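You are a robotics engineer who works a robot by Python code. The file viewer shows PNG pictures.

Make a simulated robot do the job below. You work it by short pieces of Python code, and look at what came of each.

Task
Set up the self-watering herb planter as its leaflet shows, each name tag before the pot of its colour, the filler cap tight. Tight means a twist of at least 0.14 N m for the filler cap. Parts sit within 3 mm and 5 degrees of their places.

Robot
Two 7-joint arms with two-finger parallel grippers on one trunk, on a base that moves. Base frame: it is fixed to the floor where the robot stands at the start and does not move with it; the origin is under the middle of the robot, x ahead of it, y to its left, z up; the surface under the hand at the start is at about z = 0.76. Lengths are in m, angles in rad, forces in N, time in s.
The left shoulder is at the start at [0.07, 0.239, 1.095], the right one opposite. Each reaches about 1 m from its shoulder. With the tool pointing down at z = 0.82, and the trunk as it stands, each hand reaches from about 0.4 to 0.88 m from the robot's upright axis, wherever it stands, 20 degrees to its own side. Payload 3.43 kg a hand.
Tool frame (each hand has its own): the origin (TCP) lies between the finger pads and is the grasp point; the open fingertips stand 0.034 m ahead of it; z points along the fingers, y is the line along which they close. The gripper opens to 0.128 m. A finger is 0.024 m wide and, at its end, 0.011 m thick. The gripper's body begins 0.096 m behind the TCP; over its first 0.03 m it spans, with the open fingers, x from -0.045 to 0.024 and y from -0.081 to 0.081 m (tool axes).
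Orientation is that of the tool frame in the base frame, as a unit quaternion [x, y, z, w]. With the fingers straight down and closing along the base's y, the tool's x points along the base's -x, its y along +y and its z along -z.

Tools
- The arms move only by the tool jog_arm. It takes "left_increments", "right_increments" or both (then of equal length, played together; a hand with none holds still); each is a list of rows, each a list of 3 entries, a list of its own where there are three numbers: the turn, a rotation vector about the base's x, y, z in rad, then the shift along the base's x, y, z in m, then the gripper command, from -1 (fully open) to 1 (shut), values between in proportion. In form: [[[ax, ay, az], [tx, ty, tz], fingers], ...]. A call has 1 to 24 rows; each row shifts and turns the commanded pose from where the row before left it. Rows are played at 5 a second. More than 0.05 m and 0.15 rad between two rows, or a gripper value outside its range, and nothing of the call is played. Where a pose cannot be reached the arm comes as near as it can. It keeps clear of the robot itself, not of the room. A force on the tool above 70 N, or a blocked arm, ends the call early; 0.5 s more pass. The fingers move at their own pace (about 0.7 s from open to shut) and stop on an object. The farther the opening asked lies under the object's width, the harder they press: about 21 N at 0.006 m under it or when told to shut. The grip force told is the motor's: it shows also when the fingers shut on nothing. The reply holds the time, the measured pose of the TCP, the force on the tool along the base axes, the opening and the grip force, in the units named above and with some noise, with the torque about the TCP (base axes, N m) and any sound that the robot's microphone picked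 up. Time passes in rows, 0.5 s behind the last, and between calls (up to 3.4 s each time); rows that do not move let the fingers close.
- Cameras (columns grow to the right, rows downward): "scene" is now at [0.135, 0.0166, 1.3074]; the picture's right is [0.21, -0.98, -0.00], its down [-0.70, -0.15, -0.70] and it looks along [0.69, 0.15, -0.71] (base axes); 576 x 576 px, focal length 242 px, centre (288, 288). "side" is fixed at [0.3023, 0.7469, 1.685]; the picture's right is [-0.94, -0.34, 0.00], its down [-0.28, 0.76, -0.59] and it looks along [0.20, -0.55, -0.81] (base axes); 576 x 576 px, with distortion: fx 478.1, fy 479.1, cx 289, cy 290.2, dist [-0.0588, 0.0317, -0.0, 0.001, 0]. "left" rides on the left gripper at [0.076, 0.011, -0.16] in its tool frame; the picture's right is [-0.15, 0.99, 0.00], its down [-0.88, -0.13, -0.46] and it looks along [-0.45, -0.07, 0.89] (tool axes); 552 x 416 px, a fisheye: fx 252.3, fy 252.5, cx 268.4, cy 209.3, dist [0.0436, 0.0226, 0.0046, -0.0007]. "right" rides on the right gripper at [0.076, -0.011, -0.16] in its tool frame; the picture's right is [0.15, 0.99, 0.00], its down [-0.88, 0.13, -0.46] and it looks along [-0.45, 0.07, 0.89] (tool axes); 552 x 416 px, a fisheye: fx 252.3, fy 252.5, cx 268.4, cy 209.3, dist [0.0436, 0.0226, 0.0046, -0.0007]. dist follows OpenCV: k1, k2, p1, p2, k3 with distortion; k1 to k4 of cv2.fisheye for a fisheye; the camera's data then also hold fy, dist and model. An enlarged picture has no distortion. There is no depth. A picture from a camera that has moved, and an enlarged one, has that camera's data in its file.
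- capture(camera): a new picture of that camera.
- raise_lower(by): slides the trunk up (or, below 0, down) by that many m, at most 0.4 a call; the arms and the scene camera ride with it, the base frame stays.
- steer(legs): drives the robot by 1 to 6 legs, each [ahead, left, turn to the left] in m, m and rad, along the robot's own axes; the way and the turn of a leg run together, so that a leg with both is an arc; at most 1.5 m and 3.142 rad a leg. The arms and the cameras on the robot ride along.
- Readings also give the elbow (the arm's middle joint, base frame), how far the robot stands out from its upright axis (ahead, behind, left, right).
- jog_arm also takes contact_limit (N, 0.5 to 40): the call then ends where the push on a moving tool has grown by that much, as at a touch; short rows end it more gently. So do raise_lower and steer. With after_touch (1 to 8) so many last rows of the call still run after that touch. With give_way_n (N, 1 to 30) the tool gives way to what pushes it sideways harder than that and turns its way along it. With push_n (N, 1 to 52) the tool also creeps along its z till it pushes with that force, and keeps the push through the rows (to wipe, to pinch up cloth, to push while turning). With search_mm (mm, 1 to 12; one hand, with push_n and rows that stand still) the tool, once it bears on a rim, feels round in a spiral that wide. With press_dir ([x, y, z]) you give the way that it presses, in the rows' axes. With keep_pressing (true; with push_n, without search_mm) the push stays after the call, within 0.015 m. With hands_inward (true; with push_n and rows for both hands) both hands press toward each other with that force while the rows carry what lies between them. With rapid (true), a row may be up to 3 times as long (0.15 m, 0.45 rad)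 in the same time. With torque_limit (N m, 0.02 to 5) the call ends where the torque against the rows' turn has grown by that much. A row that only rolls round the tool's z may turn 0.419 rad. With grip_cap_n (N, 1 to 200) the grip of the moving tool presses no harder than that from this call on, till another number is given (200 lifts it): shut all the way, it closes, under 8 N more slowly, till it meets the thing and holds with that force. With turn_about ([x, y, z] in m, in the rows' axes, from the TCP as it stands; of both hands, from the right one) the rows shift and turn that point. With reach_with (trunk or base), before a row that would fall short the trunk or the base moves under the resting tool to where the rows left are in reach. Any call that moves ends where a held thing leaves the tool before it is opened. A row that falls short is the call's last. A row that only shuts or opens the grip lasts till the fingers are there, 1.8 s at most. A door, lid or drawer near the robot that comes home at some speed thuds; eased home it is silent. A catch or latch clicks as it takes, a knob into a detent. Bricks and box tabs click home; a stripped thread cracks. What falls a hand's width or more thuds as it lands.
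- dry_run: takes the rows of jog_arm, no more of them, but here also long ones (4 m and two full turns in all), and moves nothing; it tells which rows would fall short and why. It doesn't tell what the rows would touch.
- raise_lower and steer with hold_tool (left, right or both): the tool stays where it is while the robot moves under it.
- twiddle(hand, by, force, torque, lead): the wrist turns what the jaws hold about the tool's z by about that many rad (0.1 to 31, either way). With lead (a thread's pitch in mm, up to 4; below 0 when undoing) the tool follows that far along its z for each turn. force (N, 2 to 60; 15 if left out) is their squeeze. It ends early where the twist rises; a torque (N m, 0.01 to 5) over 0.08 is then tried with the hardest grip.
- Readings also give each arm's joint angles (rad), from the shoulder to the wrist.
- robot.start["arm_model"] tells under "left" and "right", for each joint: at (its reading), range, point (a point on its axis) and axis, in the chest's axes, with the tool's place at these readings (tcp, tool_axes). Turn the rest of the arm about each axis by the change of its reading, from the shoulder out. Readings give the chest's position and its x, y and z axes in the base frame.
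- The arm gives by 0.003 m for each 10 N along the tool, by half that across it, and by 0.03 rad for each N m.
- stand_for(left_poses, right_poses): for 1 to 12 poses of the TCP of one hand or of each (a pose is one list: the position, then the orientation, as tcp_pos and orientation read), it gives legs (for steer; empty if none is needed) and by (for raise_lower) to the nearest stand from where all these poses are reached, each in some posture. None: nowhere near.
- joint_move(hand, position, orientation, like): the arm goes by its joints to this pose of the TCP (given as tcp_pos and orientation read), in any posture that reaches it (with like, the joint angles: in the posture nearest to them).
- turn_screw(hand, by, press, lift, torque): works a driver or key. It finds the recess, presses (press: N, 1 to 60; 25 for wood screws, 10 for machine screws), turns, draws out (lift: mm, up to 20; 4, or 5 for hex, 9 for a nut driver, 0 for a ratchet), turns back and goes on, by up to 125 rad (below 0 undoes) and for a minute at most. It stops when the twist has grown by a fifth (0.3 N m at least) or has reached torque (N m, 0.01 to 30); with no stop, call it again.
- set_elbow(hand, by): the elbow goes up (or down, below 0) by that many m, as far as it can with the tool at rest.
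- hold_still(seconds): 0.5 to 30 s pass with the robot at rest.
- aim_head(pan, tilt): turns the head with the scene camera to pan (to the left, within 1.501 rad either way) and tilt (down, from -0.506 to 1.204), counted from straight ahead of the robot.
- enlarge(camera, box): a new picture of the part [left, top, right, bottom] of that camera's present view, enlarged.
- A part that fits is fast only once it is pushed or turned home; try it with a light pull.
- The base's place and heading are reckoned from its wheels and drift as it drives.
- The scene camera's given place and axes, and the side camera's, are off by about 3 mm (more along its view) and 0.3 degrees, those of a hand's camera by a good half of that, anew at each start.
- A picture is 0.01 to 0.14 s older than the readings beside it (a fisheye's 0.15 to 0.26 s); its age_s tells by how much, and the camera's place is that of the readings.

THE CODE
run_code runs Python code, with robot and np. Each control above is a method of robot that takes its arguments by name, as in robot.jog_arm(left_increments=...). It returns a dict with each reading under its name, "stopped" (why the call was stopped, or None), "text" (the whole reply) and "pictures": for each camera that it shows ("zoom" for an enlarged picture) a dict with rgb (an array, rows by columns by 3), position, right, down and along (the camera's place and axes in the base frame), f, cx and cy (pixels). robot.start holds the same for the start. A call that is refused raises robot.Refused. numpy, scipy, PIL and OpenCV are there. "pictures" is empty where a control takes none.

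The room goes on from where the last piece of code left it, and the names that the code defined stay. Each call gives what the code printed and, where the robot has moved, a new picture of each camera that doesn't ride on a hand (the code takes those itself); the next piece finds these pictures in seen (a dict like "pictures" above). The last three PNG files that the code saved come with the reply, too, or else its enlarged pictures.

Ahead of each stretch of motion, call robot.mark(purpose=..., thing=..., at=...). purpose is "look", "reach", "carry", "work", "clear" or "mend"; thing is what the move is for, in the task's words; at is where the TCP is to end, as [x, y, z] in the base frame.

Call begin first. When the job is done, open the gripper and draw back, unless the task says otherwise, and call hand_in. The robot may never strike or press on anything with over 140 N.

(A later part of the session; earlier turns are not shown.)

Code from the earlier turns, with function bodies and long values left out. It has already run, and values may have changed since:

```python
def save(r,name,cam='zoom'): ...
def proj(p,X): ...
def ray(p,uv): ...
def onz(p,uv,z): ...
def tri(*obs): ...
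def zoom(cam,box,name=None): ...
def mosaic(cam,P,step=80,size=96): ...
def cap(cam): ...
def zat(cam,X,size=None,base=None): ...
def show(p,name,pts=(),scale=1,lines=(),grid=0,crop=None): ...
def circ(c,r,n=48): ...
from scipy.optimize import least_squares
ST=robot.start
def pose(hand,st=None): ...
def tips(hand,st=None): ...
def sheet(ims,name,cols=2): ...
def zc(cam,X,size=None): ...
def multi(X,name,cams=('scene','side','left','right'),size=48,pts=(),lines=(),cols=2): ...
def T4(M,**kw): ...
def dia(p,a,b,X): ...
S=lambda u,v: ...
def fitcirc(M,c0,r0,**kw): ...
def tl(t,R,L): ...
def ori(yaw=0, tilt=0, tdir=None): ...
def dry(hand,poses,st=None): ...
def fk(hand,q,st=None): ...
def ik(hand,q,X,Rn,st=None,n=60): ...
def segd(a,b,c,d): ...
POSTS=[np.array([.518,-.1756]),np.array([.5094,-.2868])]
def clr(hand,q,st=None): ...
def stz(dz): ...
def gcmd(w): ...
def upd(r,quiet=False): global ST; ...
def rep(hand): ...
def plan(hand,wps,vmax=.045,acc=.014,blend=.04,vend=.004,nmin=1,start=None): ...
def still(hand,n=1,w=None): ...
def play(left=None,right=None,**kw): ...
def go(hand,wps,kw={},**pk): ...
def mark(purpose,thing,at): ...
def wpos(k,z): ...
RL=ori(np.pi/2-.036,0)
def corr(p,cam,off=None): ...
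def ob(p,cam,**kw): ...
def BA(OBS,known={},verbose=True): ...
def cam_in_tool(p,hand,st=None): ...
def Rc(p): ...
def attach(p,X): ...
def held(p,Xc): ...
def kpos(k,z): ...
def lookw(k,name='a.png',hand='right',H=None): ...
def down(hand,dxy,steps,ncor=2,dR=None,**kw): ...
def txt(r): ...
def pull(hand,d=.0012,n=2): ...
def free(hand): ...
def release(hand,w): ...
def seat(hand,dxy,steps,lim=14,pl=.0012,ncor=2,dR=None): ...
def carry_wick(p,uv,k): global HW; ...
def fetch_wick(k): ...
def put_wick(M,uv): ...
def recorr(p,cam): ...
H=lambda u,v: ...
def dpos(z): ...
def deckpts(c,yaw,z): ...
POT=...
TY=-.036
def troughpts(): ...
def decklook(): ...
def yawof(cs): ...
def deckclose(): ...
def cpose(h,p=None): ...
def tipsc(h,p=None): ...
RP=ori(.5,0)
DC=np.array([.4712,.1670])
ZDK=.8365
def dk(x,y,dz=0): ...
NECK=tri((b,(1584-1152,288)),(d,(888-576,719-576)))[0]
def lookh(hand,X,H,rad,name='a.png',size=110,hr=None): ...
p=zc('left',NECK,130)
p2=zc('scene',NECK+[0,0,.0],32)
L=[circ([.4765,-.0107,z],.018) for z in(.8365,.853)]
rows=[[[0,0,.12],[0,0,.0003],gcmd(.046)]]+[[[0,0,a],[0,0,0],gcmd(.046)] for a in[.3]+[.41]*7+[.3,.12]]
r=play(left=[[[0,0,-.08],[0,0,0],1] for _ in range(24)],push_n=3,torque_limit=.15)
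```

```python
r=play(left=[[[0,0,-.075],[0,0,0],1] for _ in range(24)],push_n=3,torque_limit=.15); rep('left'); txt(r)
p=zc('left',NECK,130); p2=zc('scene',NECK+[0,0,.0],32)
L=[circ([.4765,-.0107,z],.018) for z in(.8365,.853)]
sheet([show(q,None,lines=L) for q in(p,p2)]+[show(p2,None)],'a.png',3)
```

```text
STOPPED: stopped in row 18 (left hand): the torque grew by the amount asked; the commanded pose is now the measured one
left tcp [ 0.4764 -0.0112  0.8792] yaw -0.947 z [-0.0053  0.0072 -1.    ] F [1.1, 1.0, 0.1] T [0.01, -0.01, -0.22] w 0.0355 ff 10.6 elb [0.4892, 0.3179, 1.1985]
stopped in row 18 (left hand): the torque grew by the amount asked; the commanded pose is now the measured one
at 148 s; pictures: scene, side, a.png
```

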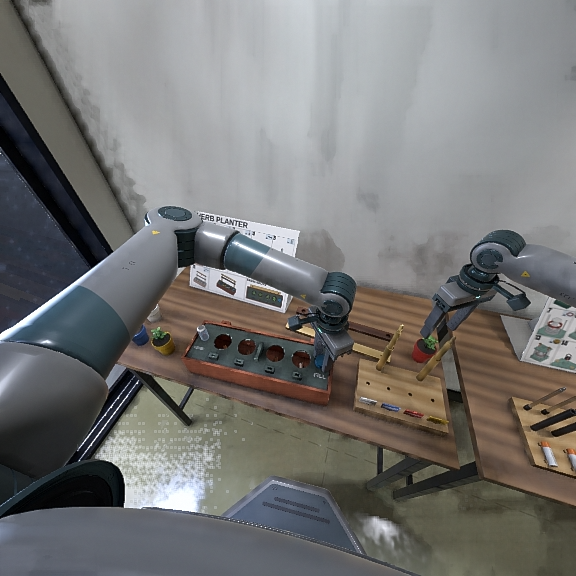

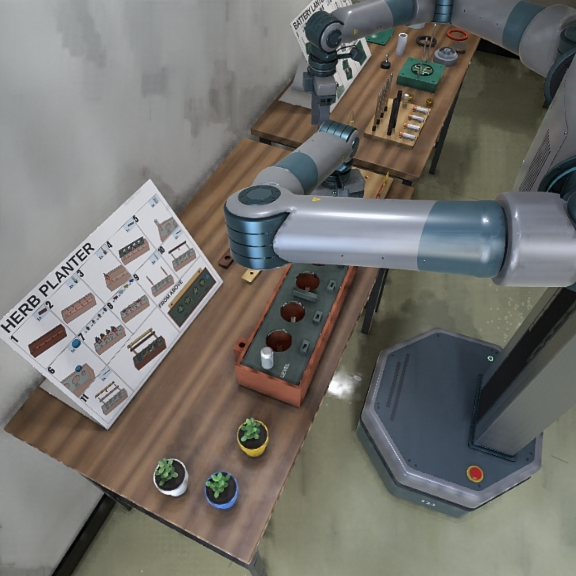

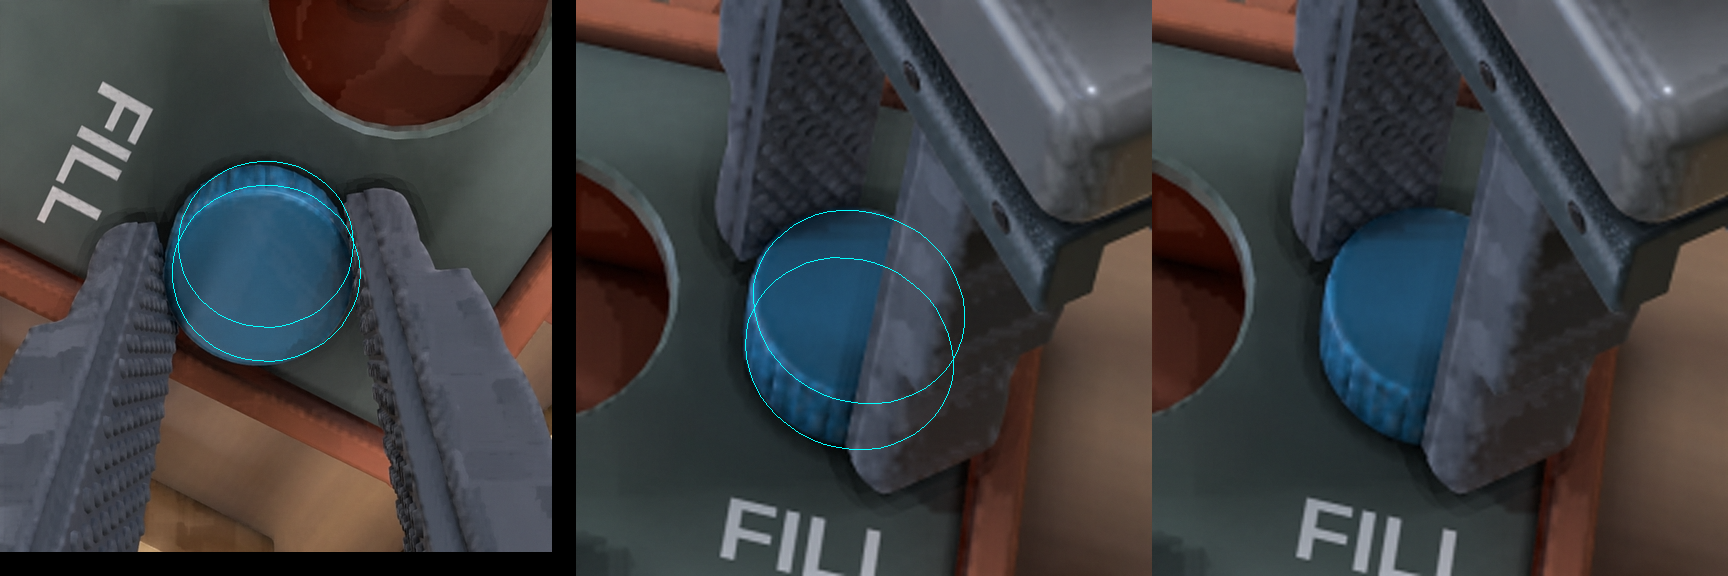

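```python
for i in range(8):
    r=play(left=[[[0,0,-.015],[0,0,0],1]]+still('left',1,0)); T=ST['left_wrist_torque'][2]; print(i,'yaw %.3f'%np.arctan2(-pose('left')[1][0,1],pose('left')[1][1,1]),ST['left_wrist_torque'],ST['left_force'],r.get('heard'))
    if T>=.2: break
```

```text
0 yaw -0.949 [-0.04, 0.02, 0.13] [0.1, -0.7, 0.6] None
1 yaw -0.959 [0.0, 0.0, 0.2] [-1.0, 0.5, 0.8] None
at 149 s; pictures: scene, side
```

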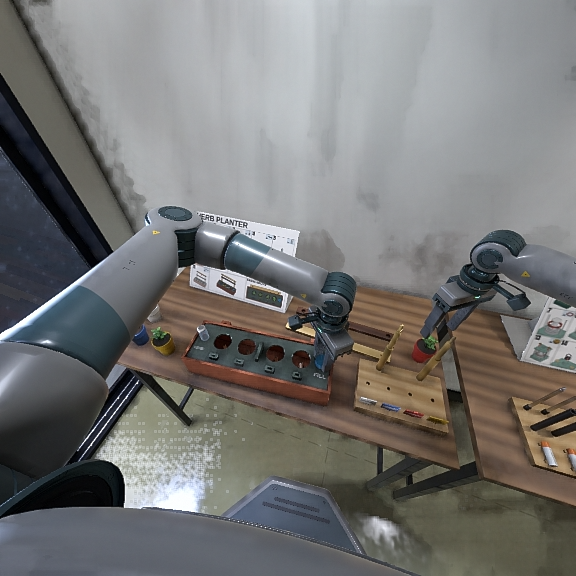

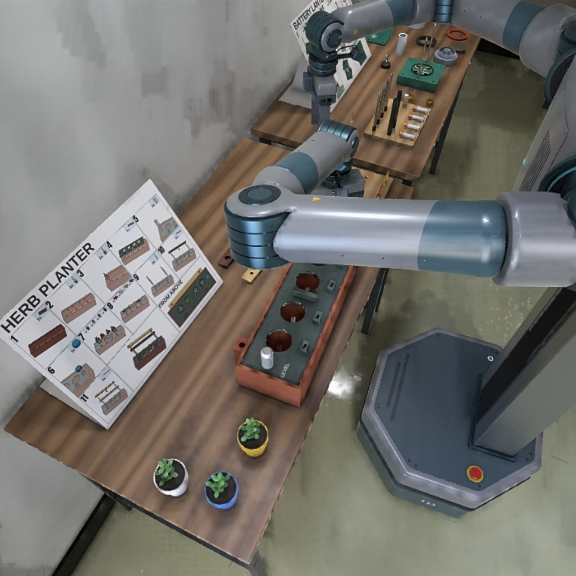

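```python
r=play(left=[[[0,0,-.012],[0,0,0],1]]*2+still('left',2,0)); print('yaw %.3f'%np.arctan2(-pose('left')[1][0,1],pose('left')[1][1,1]),ST['left_wrist_torque'],ST['left_force'],r.get('heard')); txt(r)
a=zc('side',[.52,.55,.82],140); b=zc('scene',[.52,.55,.82],90); e=zc('right',np.r_[POT['red'],.82],140)
L=[circ(np.r_[POT[k],.8215],.029) for k in POT]
sheet([show(q,None,grid=50,lines=L) for q in(a,b,e)],'a.png',3)
```

```text
yaw -0.984 [0.0, -0.04, 0.19] [0.1, 0.1, 0.2] None
left_mean force: [-0.42, 0.14, -0.03] | right_mean force: [-0.45, -0.07, -0.01]
at 150 s; pictures: scene, side, a.png
```

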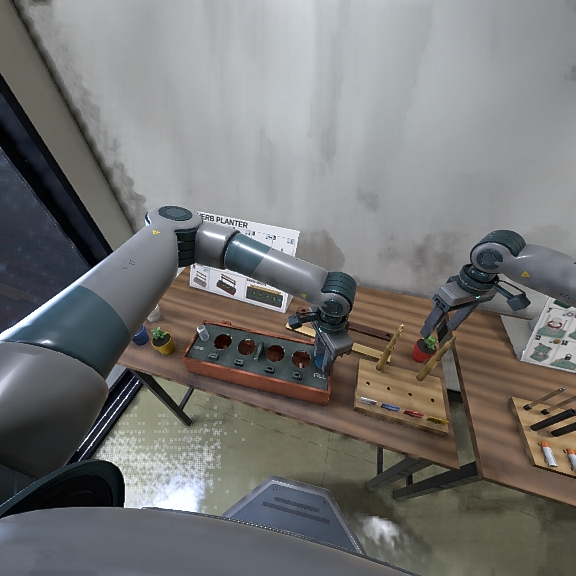

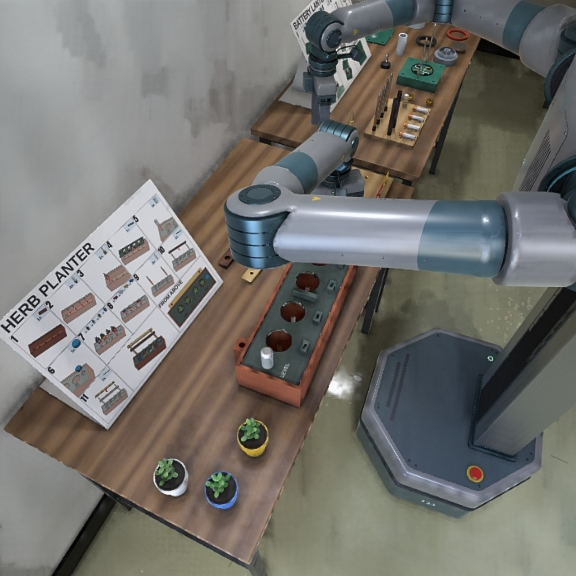

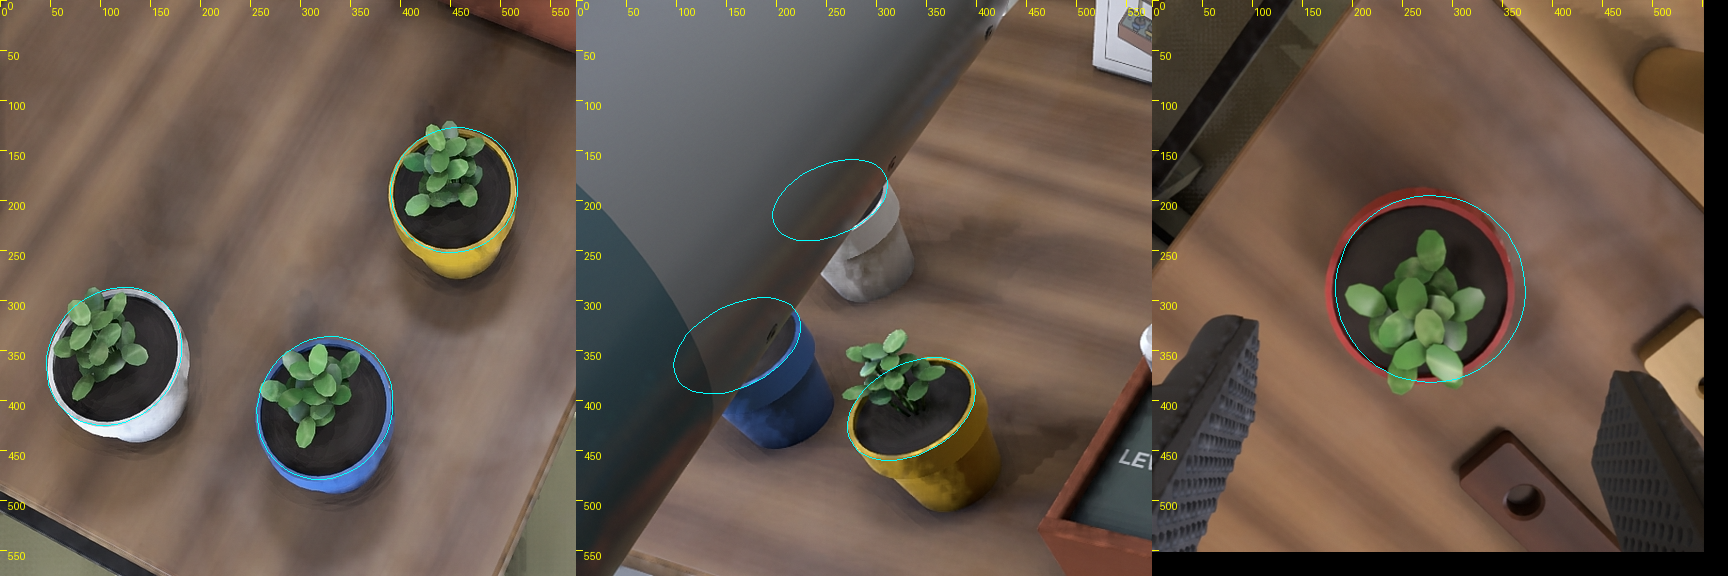

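```python
def fitc(p,pts,z,c0,r0=None):
    X=np.array([onz(p,uv,z) for uv in pts])[:,:2]
    if r0: s=least_squares(lambda x:np.linalg.norm(X-x,axis=1)-r0,np.array(c0)[:2],x_scale=.001)
    else: s=least_squares(lambda x:np.linalg.norm(X-x[:2],axis=1)-x[2],np.r_[np.array(c0)[:2],.02],x_scale=.001)
    return s.x,s.fun.round(4)
x,e_=fitc(e,[(174,290),(361,291),(270,198),(272,381)],.8215,POT['red']); print(x,e_); POT['red']=x[:2]
ZP=.8425
mark('clear','filler cap',pose('left')[0]+[0,0,.05]); release('left',.046)
t,R=cpose('left')
mark('reach','yellow pot',np.r_[POT['yellow'],ZP])
ll=plan('left',[(np.r_[t[:2],.955],ori(-.85),.05),([.47,.24,.965],ori(.4),.07),(np.r_[POT['yellow'],.955],ori(1.45),.078),(np.r_[POT['yellow'],.88],RL,None)],blend=[.04,.1,.03],start=(t,R))
rr=plan('right',[(np.r_[POT['red'],ZP],RP,.072)],vmax=.02,start=cpose('right'))
print(len(ll),len(rr))
rr=still('right',max(0,len(ll)-len(rr)))+rr
play(left=ll+still('left',1,.078),right=rr+still('right',1,.072),grip_cap_n=16); rep('left'); rep('right'); print(cpose('left')[0],cpose('right')[0])
a=zc('left',np.r_[POT['yellow'],.82],170); b=zc('right',np.r_[POT['red'],.82],170); c=zc('scene',np.r_[POT['red'],.81],64)
L=[circ(np.r_[POT[k],z],.029) for k in POT for z in(.8215,.8045)]
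sheet([show(a,None,grid=50,lines=L+tipsc('left')),show(b,None,grid=50,lines=L+tipsc('right')),show(c,None,grid=50,lines=L)],'a.png',3)
```

```text
[ 0.6026 -0.3138  0.0285] [ 0.0001  0.0001 -0.0001 -0.0001]
24 6
left tcp [0.4643 0.4829 0.8803] yaw 1.528 z [-0.0029 -0.0028 -1.    ] F [-0.4, 1.6, -0.4] T [0.01, 0.0, -0.01] w 0.0777 ff 0.1 elb [0.1889, 0.6525, 1.2302]
right tcp [ 0.6018 -0.3111  0.8425] yaw 0.497 z [-0.0053 -0.0034 -1.    ] F [-0.5, 0.3, 0.2] T [0.0, 0.0, -0.02] w 0.0726 ff 0.1 elb [0.3584, -0.5401, 1.1466]
[0.4627 0.4817 0.881 ] [ 0.6016 -0.3114  0.8427]
at 157 s; pictures: scene, side, a.png
```

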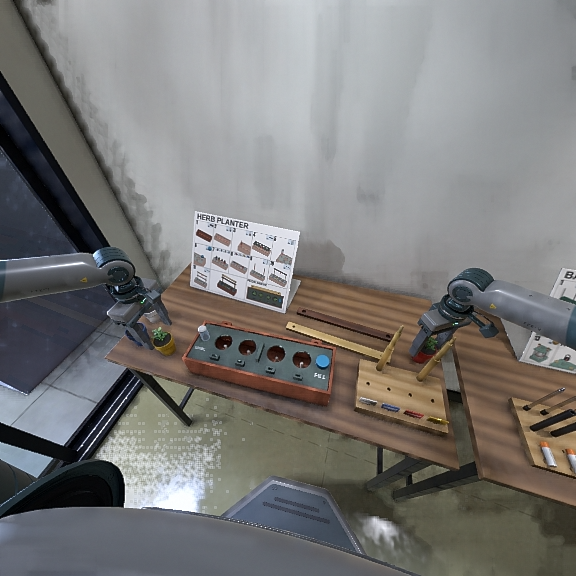

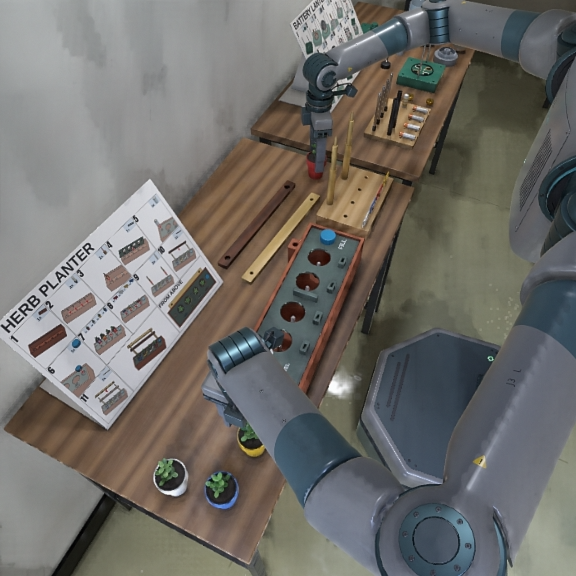

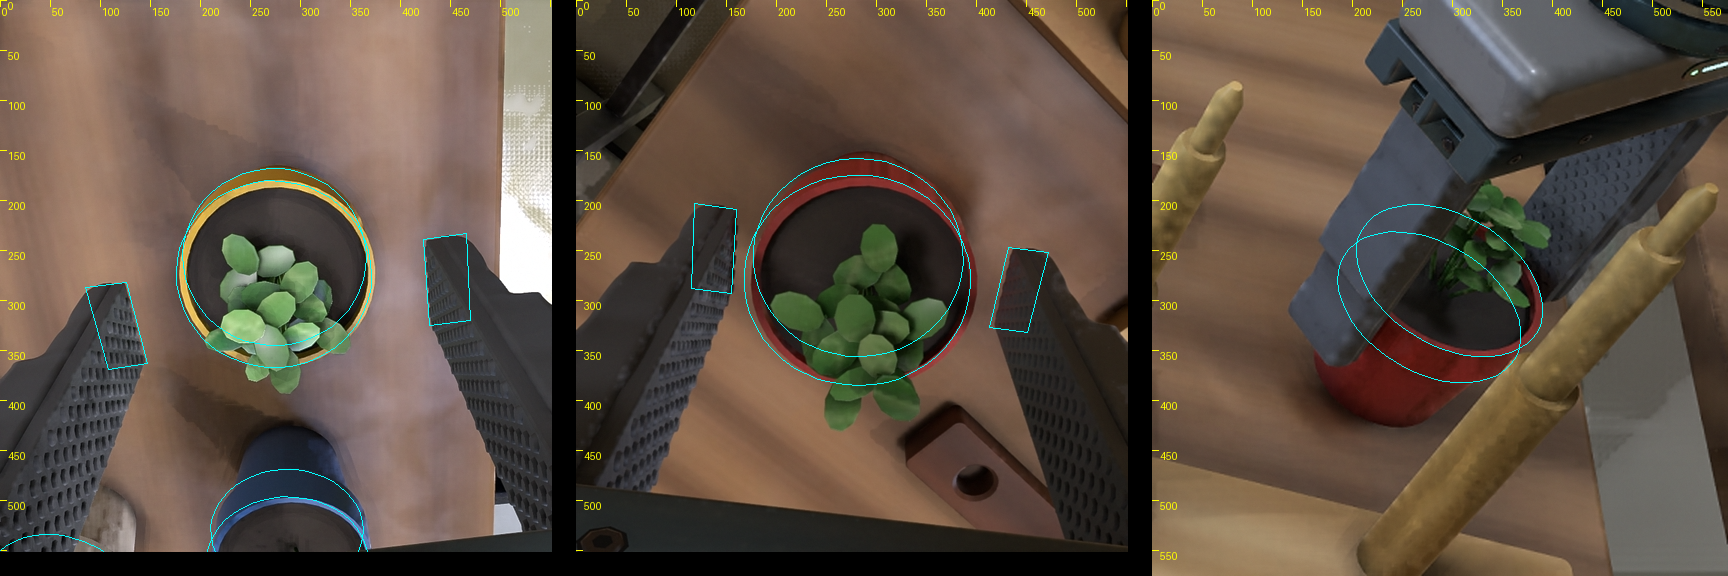

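```python
x,e_=fitc(a,[(180,272),(373,272),(276,180),(225,355),(345,338)],.8215,POT['yellow']); print(x,e_); POT['yellow']=x[:2]
mark('reach','red pot',np.r_[POT['red'],ZP])
ll=plan('left',[(np.r_[POT['yellow'],ZP],RL,.070)],vmax=.015,start=cpose('left'))
play(left=ll+still('left',1,.07)+still('left',3,.045),right=still('right',len(ll)+4,.045),grip_cap_n=16); rep('left'); rep('right')
a=zc('left',np.r_[POT['yellow'],.82],170); b=zc('right',np.r_[POT['red'],.82],170)
L=[circ(np.r_[cpose(h)[0][:2],.8215],.0285) for h in('left','right')]
sheet([show(a,None,grid=50,lines=L),show(b,None,grid=50,lines=L)],'a.png',2)
```

```text
[0.4642 0.4832 0.0288] [-0.0005  0.      0.0003  0.0005 -0.0003]
left tcp [0.4666 0.4854 0.8409] yaw 1.537 z [ 0.0014 -0.0014 -1.    ] F [0.1, -0.4, -0.1] T [0.01, 0.04, 0.0] w 0.0571 ff 14.5 elb [0.2004, 0.6455, 1.2177]
right tcp [ 0.6015 -0.3114  0.8427] yaw 0.499 z [-0.001  -0.0044 -1.    ] F [0.2, -0.3, 0.1] T [0.03, -0.01, 0.01] w 0.0568 ff 15.4 elb [0.3584, -0.5404, 1.145]
at 160 s; pictures: scene, side, a.png
```

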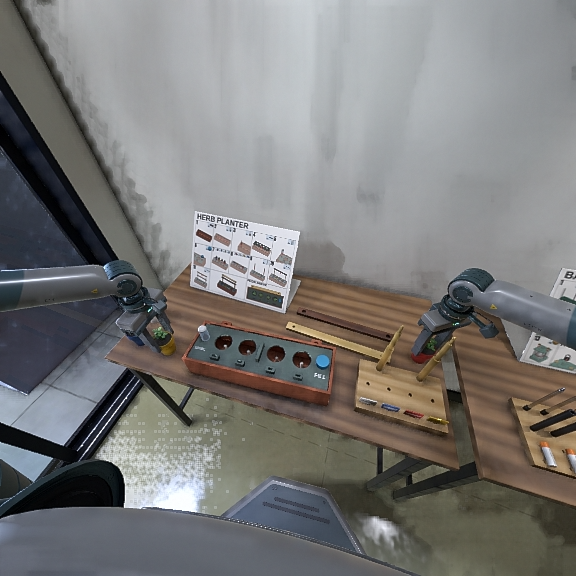

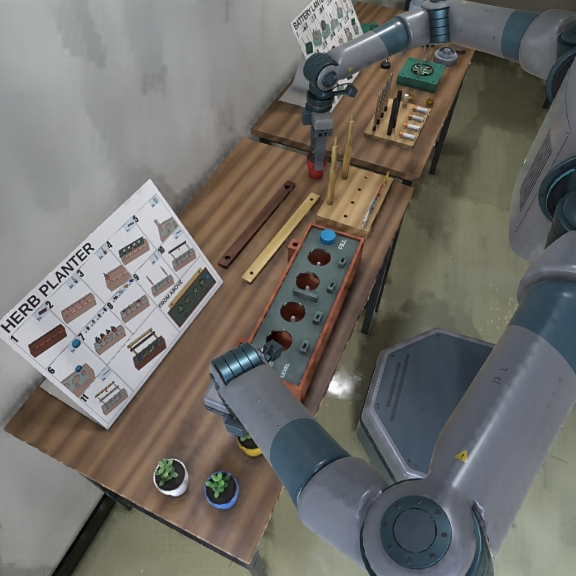

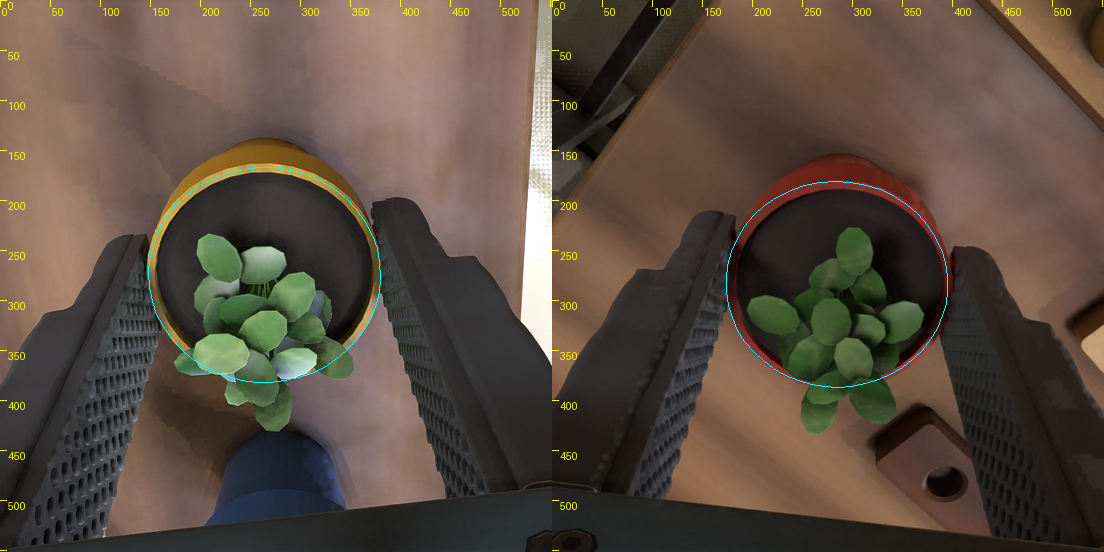

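```python
HP={'left':attach(a,onz(a,(264,272),.8215)*[1,1,1]),'right':attach(b,np.r_[cpose('right')[0][:2],.8215])}
xx,e_=fitc(a,[(149,268),(380,268),(265,163)],.8215,POT['yellow'],.0285); HP['left']=attach(a,np.r_[xx,.8215]); print(xx,cpose('left')[0],e_)
def slotl(y,x=-.0445): 
    return [dk(x+i*.004,y+j*.0085,.016) for i,j in((-1,-1),(-1,1),(1,1),(1,-1),(-1,-1))]
def deckL(): return deckpts(DC,TY,ZDK)+[slotl(y) for y in(-.12,-.044,.044,.12)]+[circ(dk(.0125,y,-.0215),.003) for y in(-.12,-.044,.044,.12)]
V=[zc('scene',dk(-.01,y),40) for y in(.12,.044,-.12)]+[zc('side',dk(-.01,y),56) for y in(.044,-.044,-.12)]
sheet([show(q,None,grid=50,lines=deckL()) for q in V],'a.png',3)
```

```text
[0.466  0.4833] [0.4662 0.4843 0.8412] [-0.0002 -0.0002  0.    ]
at 160 s; pictures: a.png
```

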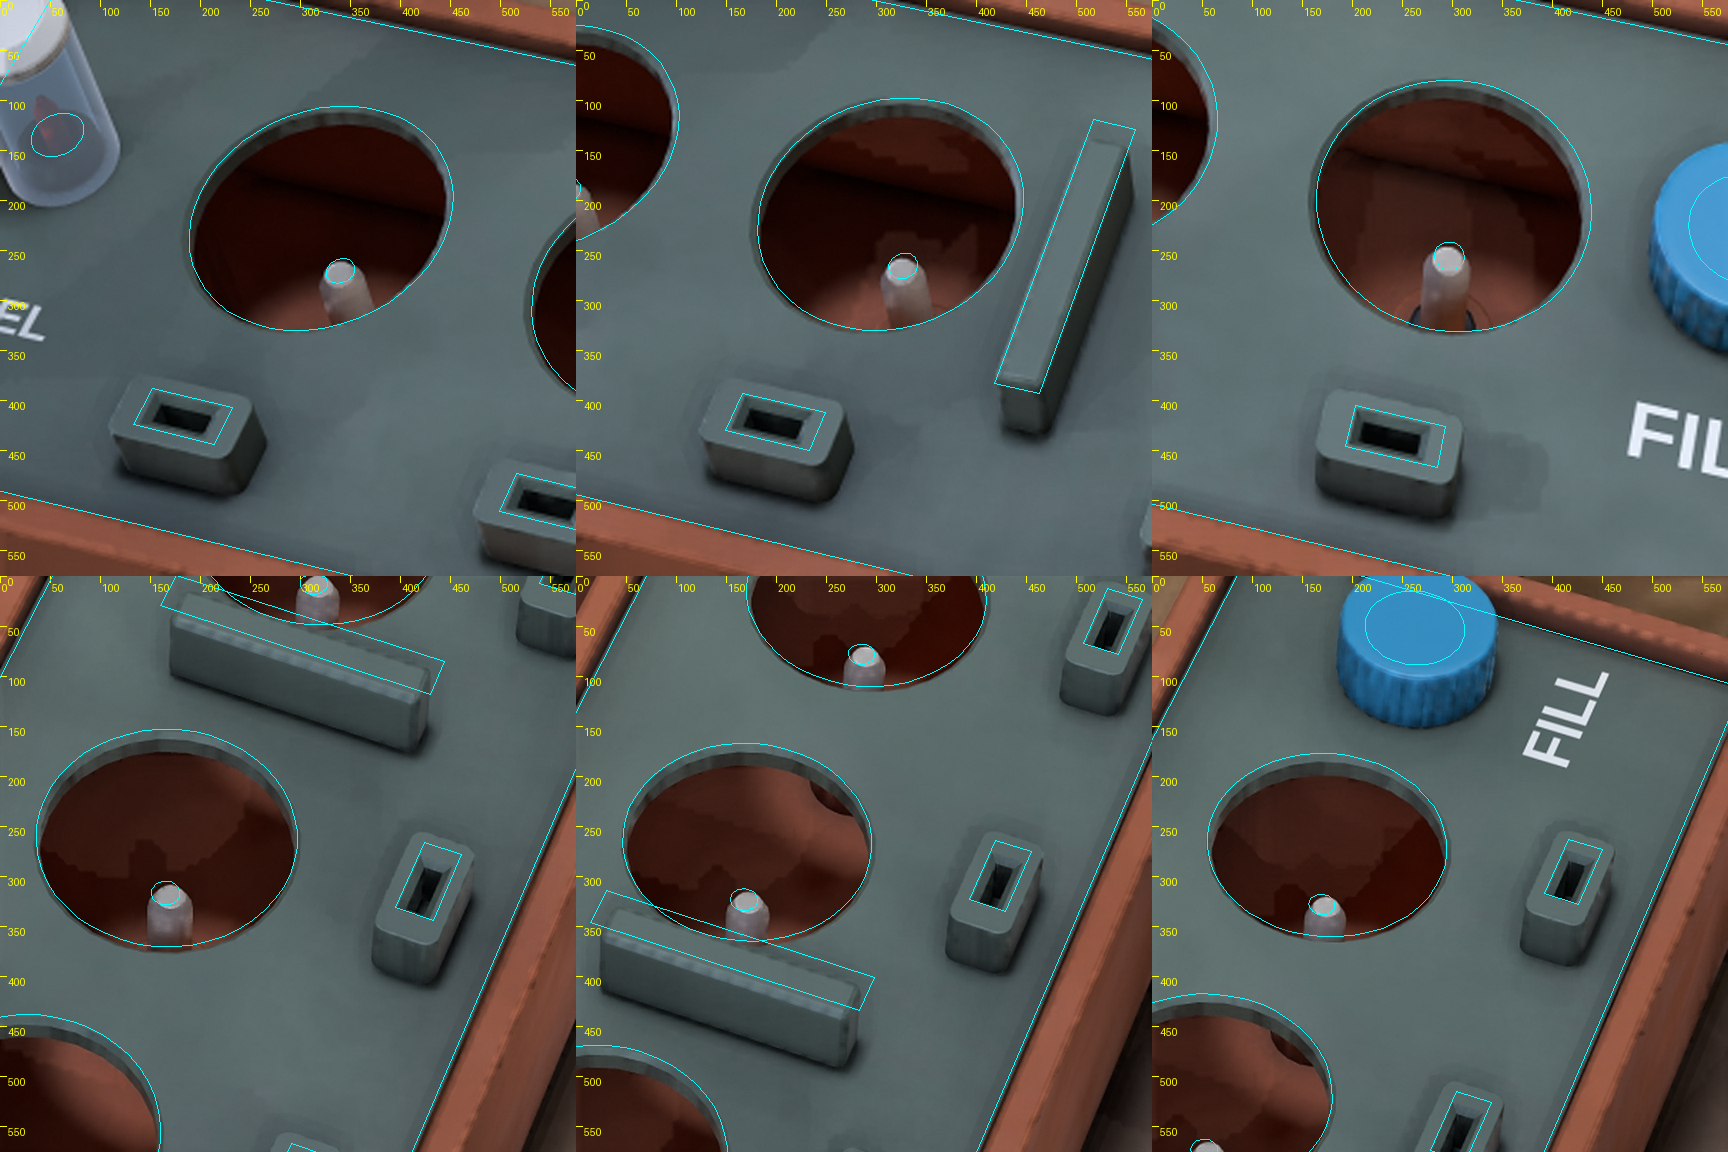

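```python
DC=np.array([.4708,.1678]); HY={'blue':.12,'yellow':.044,'white':-.044,'red':-.12}
def hole(k): return dk(.0123,HY[k]-.0002)
def potlook(hand,k):
    p=zc(hand,hole(k)+[0,0,.02],230); Xh=held(p,HP[hand]); print('held',Xh,'hole',hole(k))
    L=deckL()+[circ(Xh,.0285),circ(Xh-[0,0,.018],.0285)]
    V=[p,zc('scene',hole(k)+[0,0,.015],56),zc('side',hole(k)+[0,0,.015],72)]
    sheet([show(q,None,grid=50,lines=L) for q in V],'a.png',3); return Xh
t,R=cpose('right'); RP2=ori(1.0); tg=hole('red')[:2]
mark('carry','red pot',np.r_[tg,.876])
rows=plan('right',[(np.r_[t[:2]+[.004,0],.96],None,None),([.615,-.09,.965],ori(.7),None),(np.r_[tg,.965],RP2,None),(np.r_[tg,.907],None,None)],blend=[.05,.08,.03],start=(t,R),vmax=.04)
pp=np.array([r_[1] for r_ in rows]).cumsum(0)+t; print(min(np.linalg.norm(pp[:,:2]-P_,axis=1).min() for P_ in POSTS))
play(right=rows+still('right',1)); rep('right'); Xh=potlook('right','red')
```

```text
0.0937553979253472
right tcp [0.4775 0.0502 0.9054] yaw 0.997 z [ 0.001  -0.0018 -1.    ] F [0.5, -0.1, -0.7] T [0.02, -0.02, 0.0] w 0.0568 ff 14.6 elb [0.4809, -0.2903, 1.1479]
held [0.4801 0.0499 0.8857] hole [0.4788 0.0472 0.8365]
at 164 s; pictures: scene, side, a.png
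```

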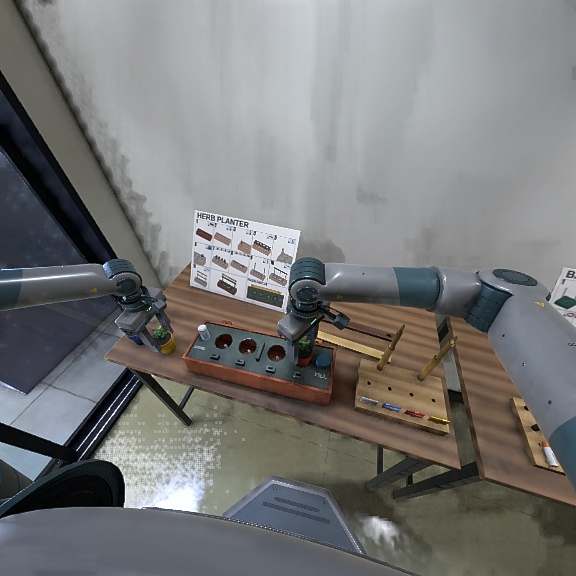

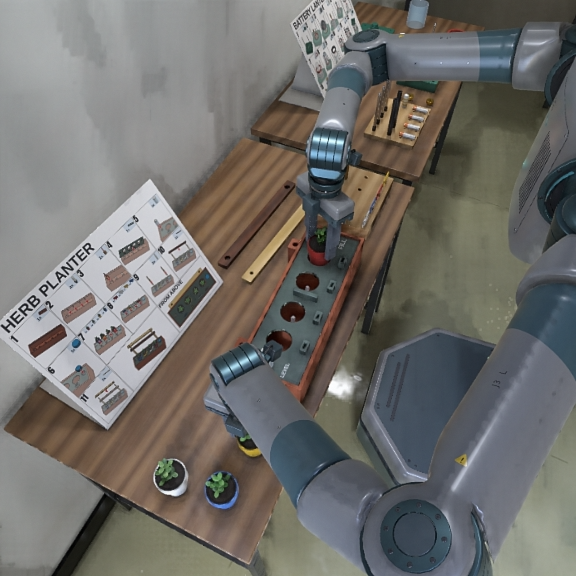

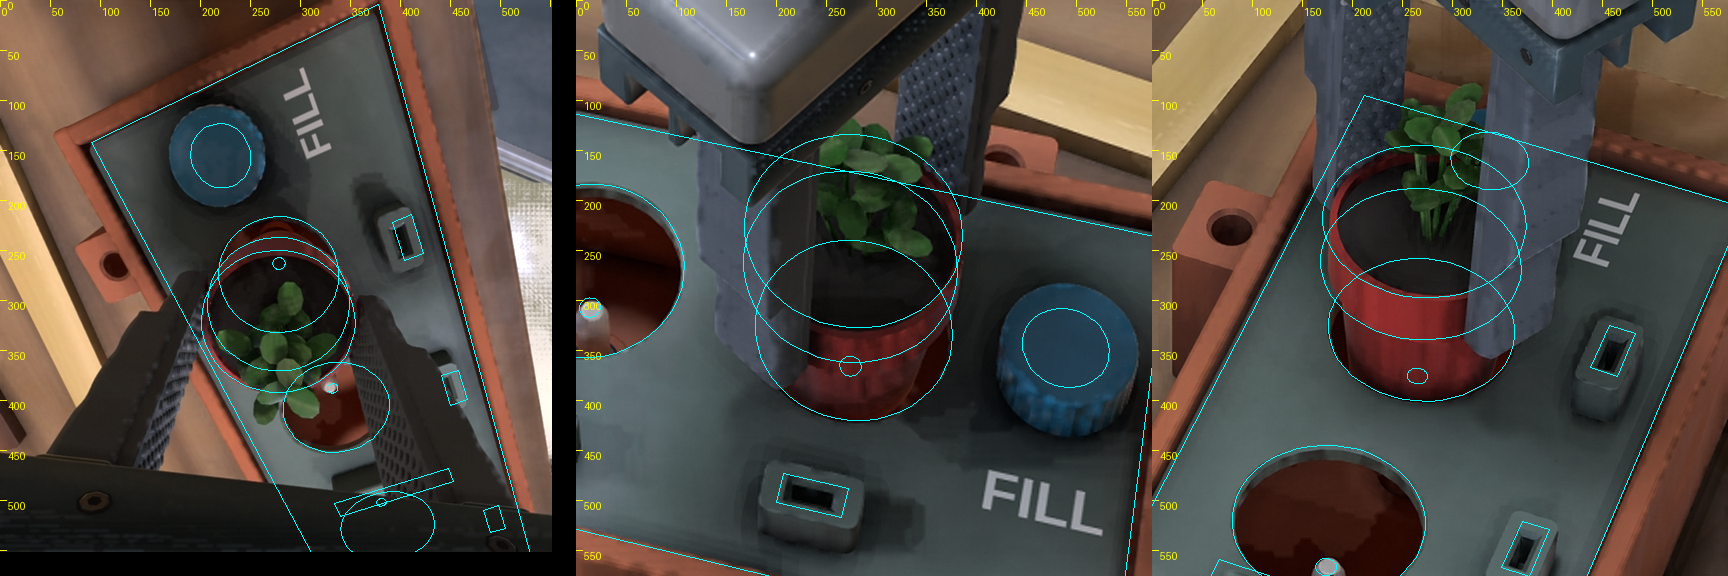

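```python
r=seat('right',(.0006,-.0032),[.002,.003,.004,.004,.004,.004,.004,.003,.002,.002,.002,.002,.002,.002],lim=7); Xh=potlook('right','red')
```

```text
STOPPED: stopped in row 13 (right hand): the force on the tool changed by as much as was asked; the commanded pose now lies on the row's line, as far along as the tool got
right tcp [0.4777 0.0454 0.8747] yaw 0.997 z [ 0.  0. -1.] F [0.5, 1.2, 0.3] T [0.04, -0.04, -0.02] w 0.0568 ff 14.8 elb [0.4781, -0.2945, 1.1299]
stopped in row 13 (right hand): the force on the tool changed by as much as was asked; the commanded pose now lies on the row's line, as far along as the tool got
held [0.4801 0.046  0.8547] hole [0.4788 0.0472 0.8365]
at 167 s; pictures: scene, side, a.png
```

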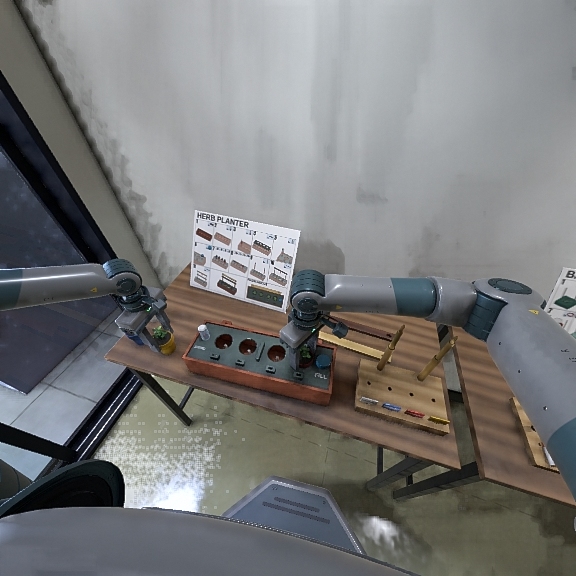

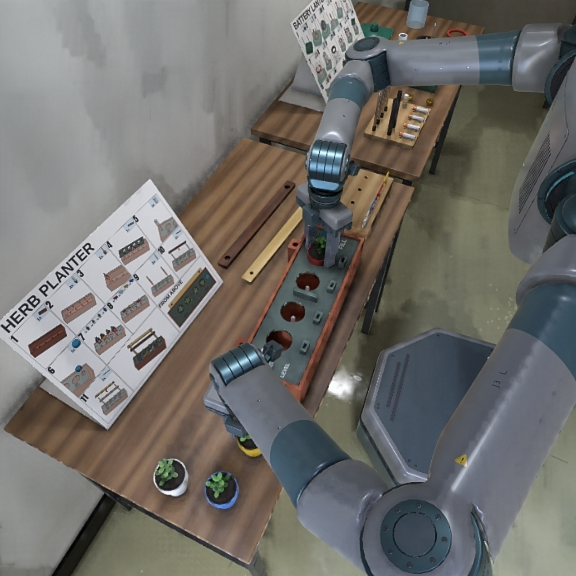

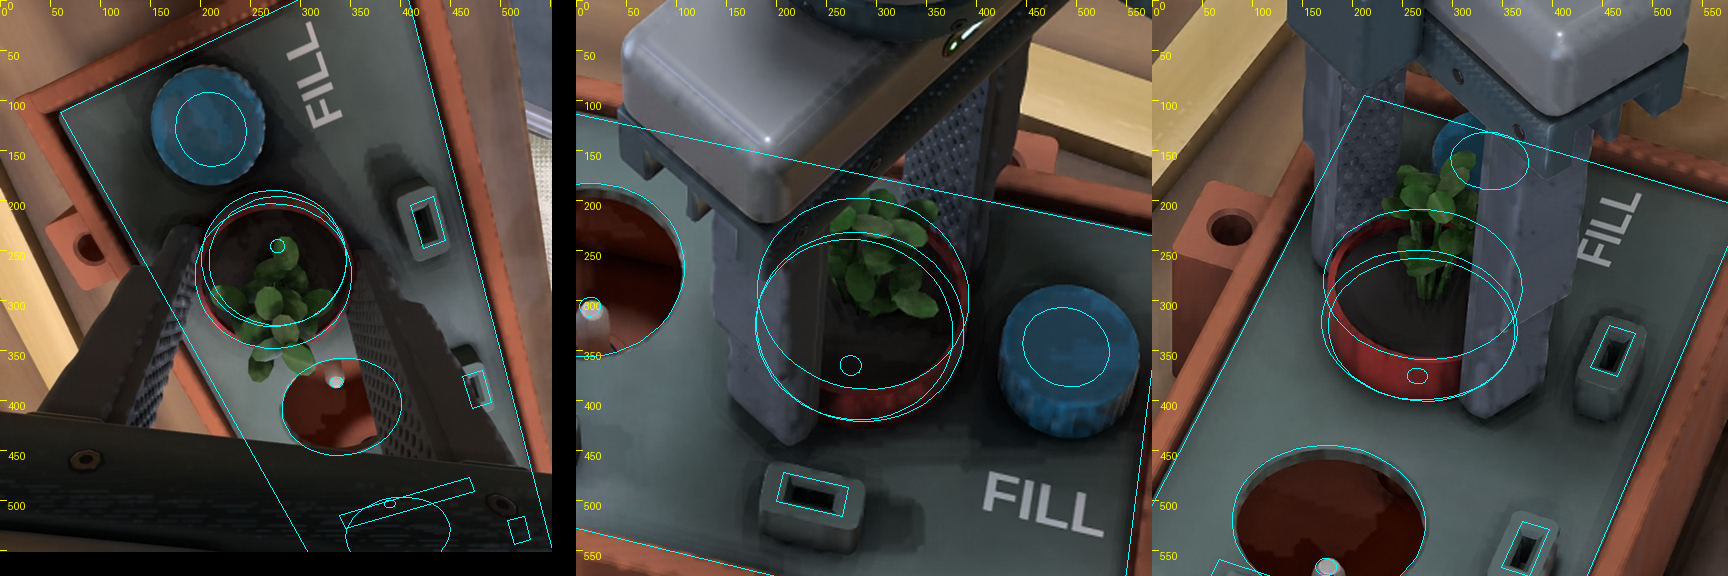

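```python
BY=-.081; RG=ori(BY-np.pi/2)
TG={k:np.array([.4118,-.1400])+i*.0556*np.array([-np.sin(-BY),-np.cos(BY)]) for i,k in enumerate(('white','blue','red','yellow'))}; print(TG)
print(dry('right',[([.478,.045,.96],RP2),([.42,-.13,.96],ori(-.5)),(np.r_[TG['yellow'],.95],RG),(np.r_[TG['yellow'],.83],RG),(np.r_[TG['yellow'],.95],RG),(np.r_[TG['white'],.95],RG),(np.r_[TG['white'],.83],RG),(np.r_[TG['white'],.95],RG),(dk(-.0445,.12,.11),RG),(dk(-.0445,.12,.05),RG),(dk(-.0445,-.12,.05),RG)]))
mark('clear','red pot',pose('right')[0]+[0,0,.06]); release('right',.064)
t,R=cpose('right')
rr=plan('right',[(np.r_[t[:2],.955],ori(.9),.066),([.415,-.12,.965],ori(-.3),.04),(np.r_[TG['yellow'],.955],ori(-1.55),.022),(np.r_[TG['yellow'],.875],RG,None)],blend=[.03,.1,.03],start=(t,R))
def pot_rows(k,zt=.99):
    t,R=cpose('left'); p=corr(cap('left'),'left'); off=(t-held(p,HP['left']))[:2]; tg=hole(k)[:2]+off
    mark('carry',k+' pot',np.r_[tg,.875])
    return plan('left',[(np.r_[t[:2],zt],None,None),(np.r_[tg,zt],RL,None),(np.r_[tg,.907],None,None)],blend=[.05,.035],start=(t,R),vmax=.04)
ll=pot_rows('yellow'); print(len(rr),len(ll))
ll=still('left',max(0,len(rr)-len(ll)))+ll
play(left=ll+still('left',1),right=rr); rep('left'); rep('right'); Xh=potlook('left','yellow')
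```

```text
{'white': array([ 0.4118, -0.14  ]), 'blue': array([ 0.4073, -0.1954]), 'red': array([ 0.4028, -0.2508]), 'yellow': array([ 0.3983, -0.3063])}
every row is in reach
25 15
left tcp [0.4853 0.2117 0.9073] yaw 1.537 z [ 0.0014 -0.0014 -1.    ] F [0.0, -0.5, -1.1] T [-0.02, -0.02, -0.03] w 0.0571 ff 14.4 elb [0.3786, 0.532, 1.2049]
right tcp [ 0.3958 -0.3059  0.8744] yaw -1.651 z [ 0.0015  0.0014 -1.    ] F [-0.5, -0.1, 0.2] T [0.0, 0.01, -0.01] w 0.0223 ff 0.1 elb [0.2527, -0.6124, 1.1459]
held [0.4836 0.211  0.8883] hole [0.4847 0.2111 0.8365]
at 174 s; pictures: scene, side, a.png
```

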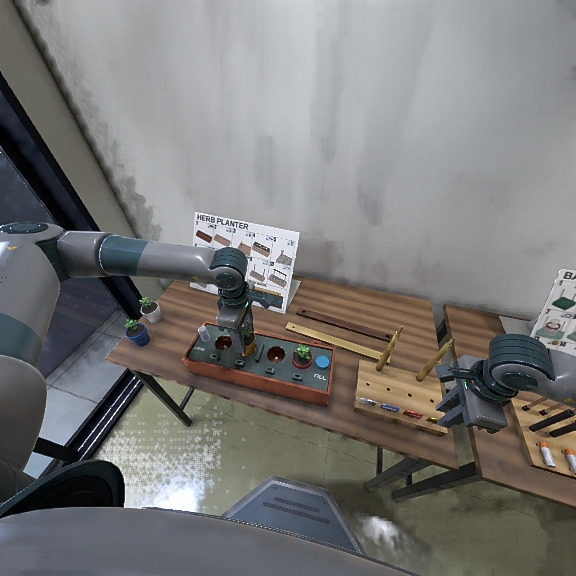

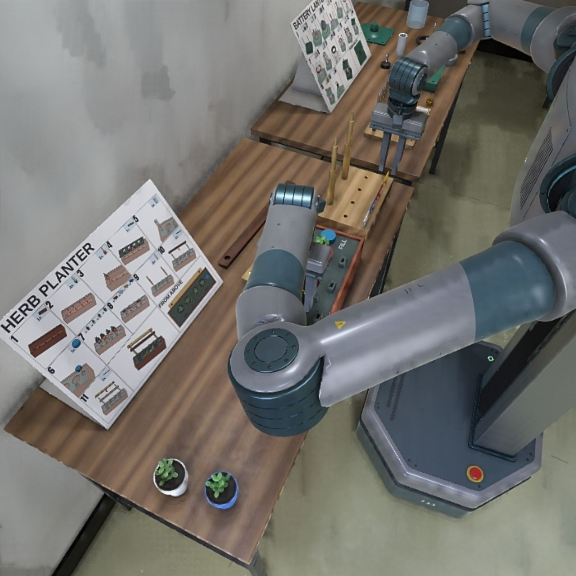

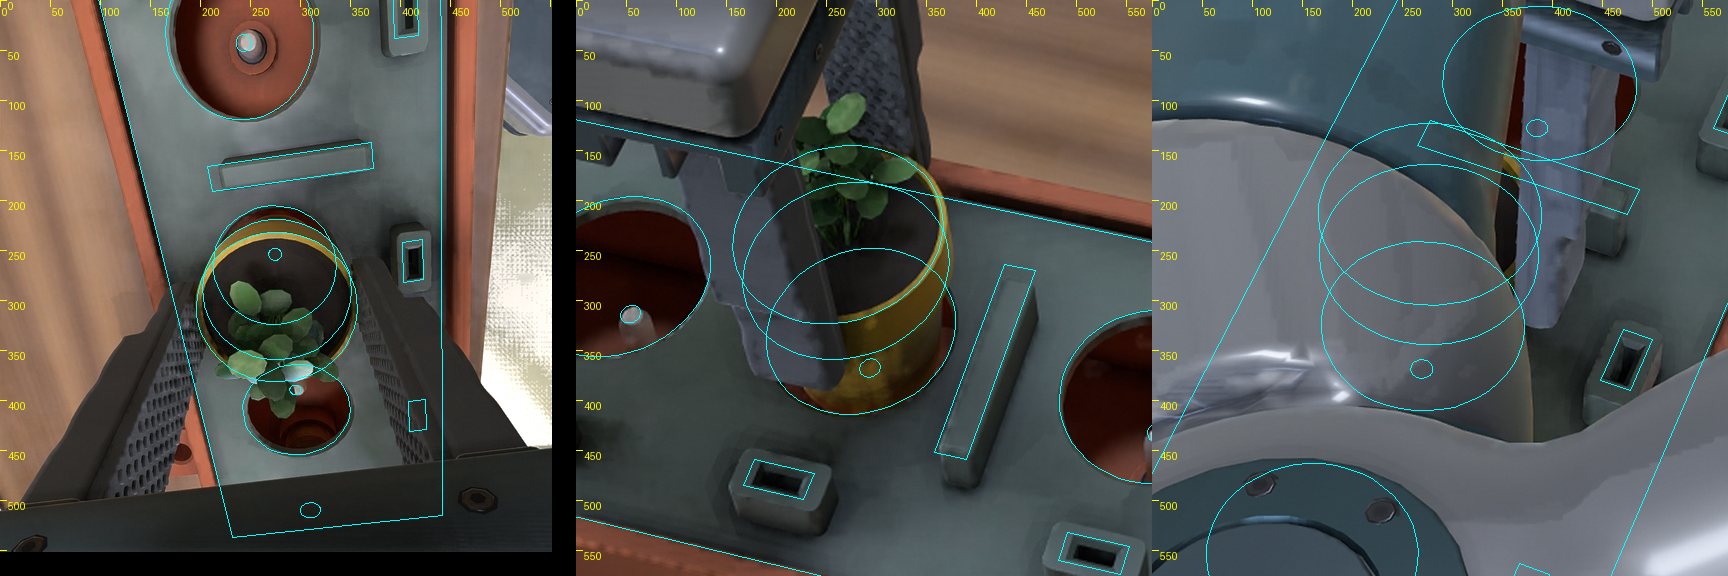

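```python
PSTEPS=[.004,.005,.005,.005,.004,.004,.003,.002,.002,.002,.002,.002,.002]
r=seat('left',(.0004,.0004),PSTEPS,lim=7); Xh=potlook('left','yellow')
a=zc('side',[.52,.58,.82],110); b=zc('scene',[.52,.58,.82],70)
L=[circ(np.r_[POT[k],.8215],.029) for k in POT]
sheet([show(q,None,grid=50,lines=L) for q in(a,b)],'b.png',2)
```

```text
STOPPED: stopped in row 12 (left hand): the force on the tool changed by as much as was asked; the commanded pose now lies on the row's line, as far along as the tool got
left tcp [0.4838 0.2128 0.8743] yaw 1.534 z [-0.0014 -0.0014 -1.    ] F [-2.3, -0.8, 0.0] T [-0.05, 0.1, -0.05] w 0.0571 ff 14.2 elb [0.3833, 0.5284, 1.1909]
stopped in row 12 (left hand): the force on the tool changed by as much as was asked; the commanded pose now lies on the row's line, as far along as the tool got
held [0.4849 0.2107 0.8545] hole [0.4847 0.2111 0.8365]
at 177 s; pictures: scene, side, a.png, b.png
```

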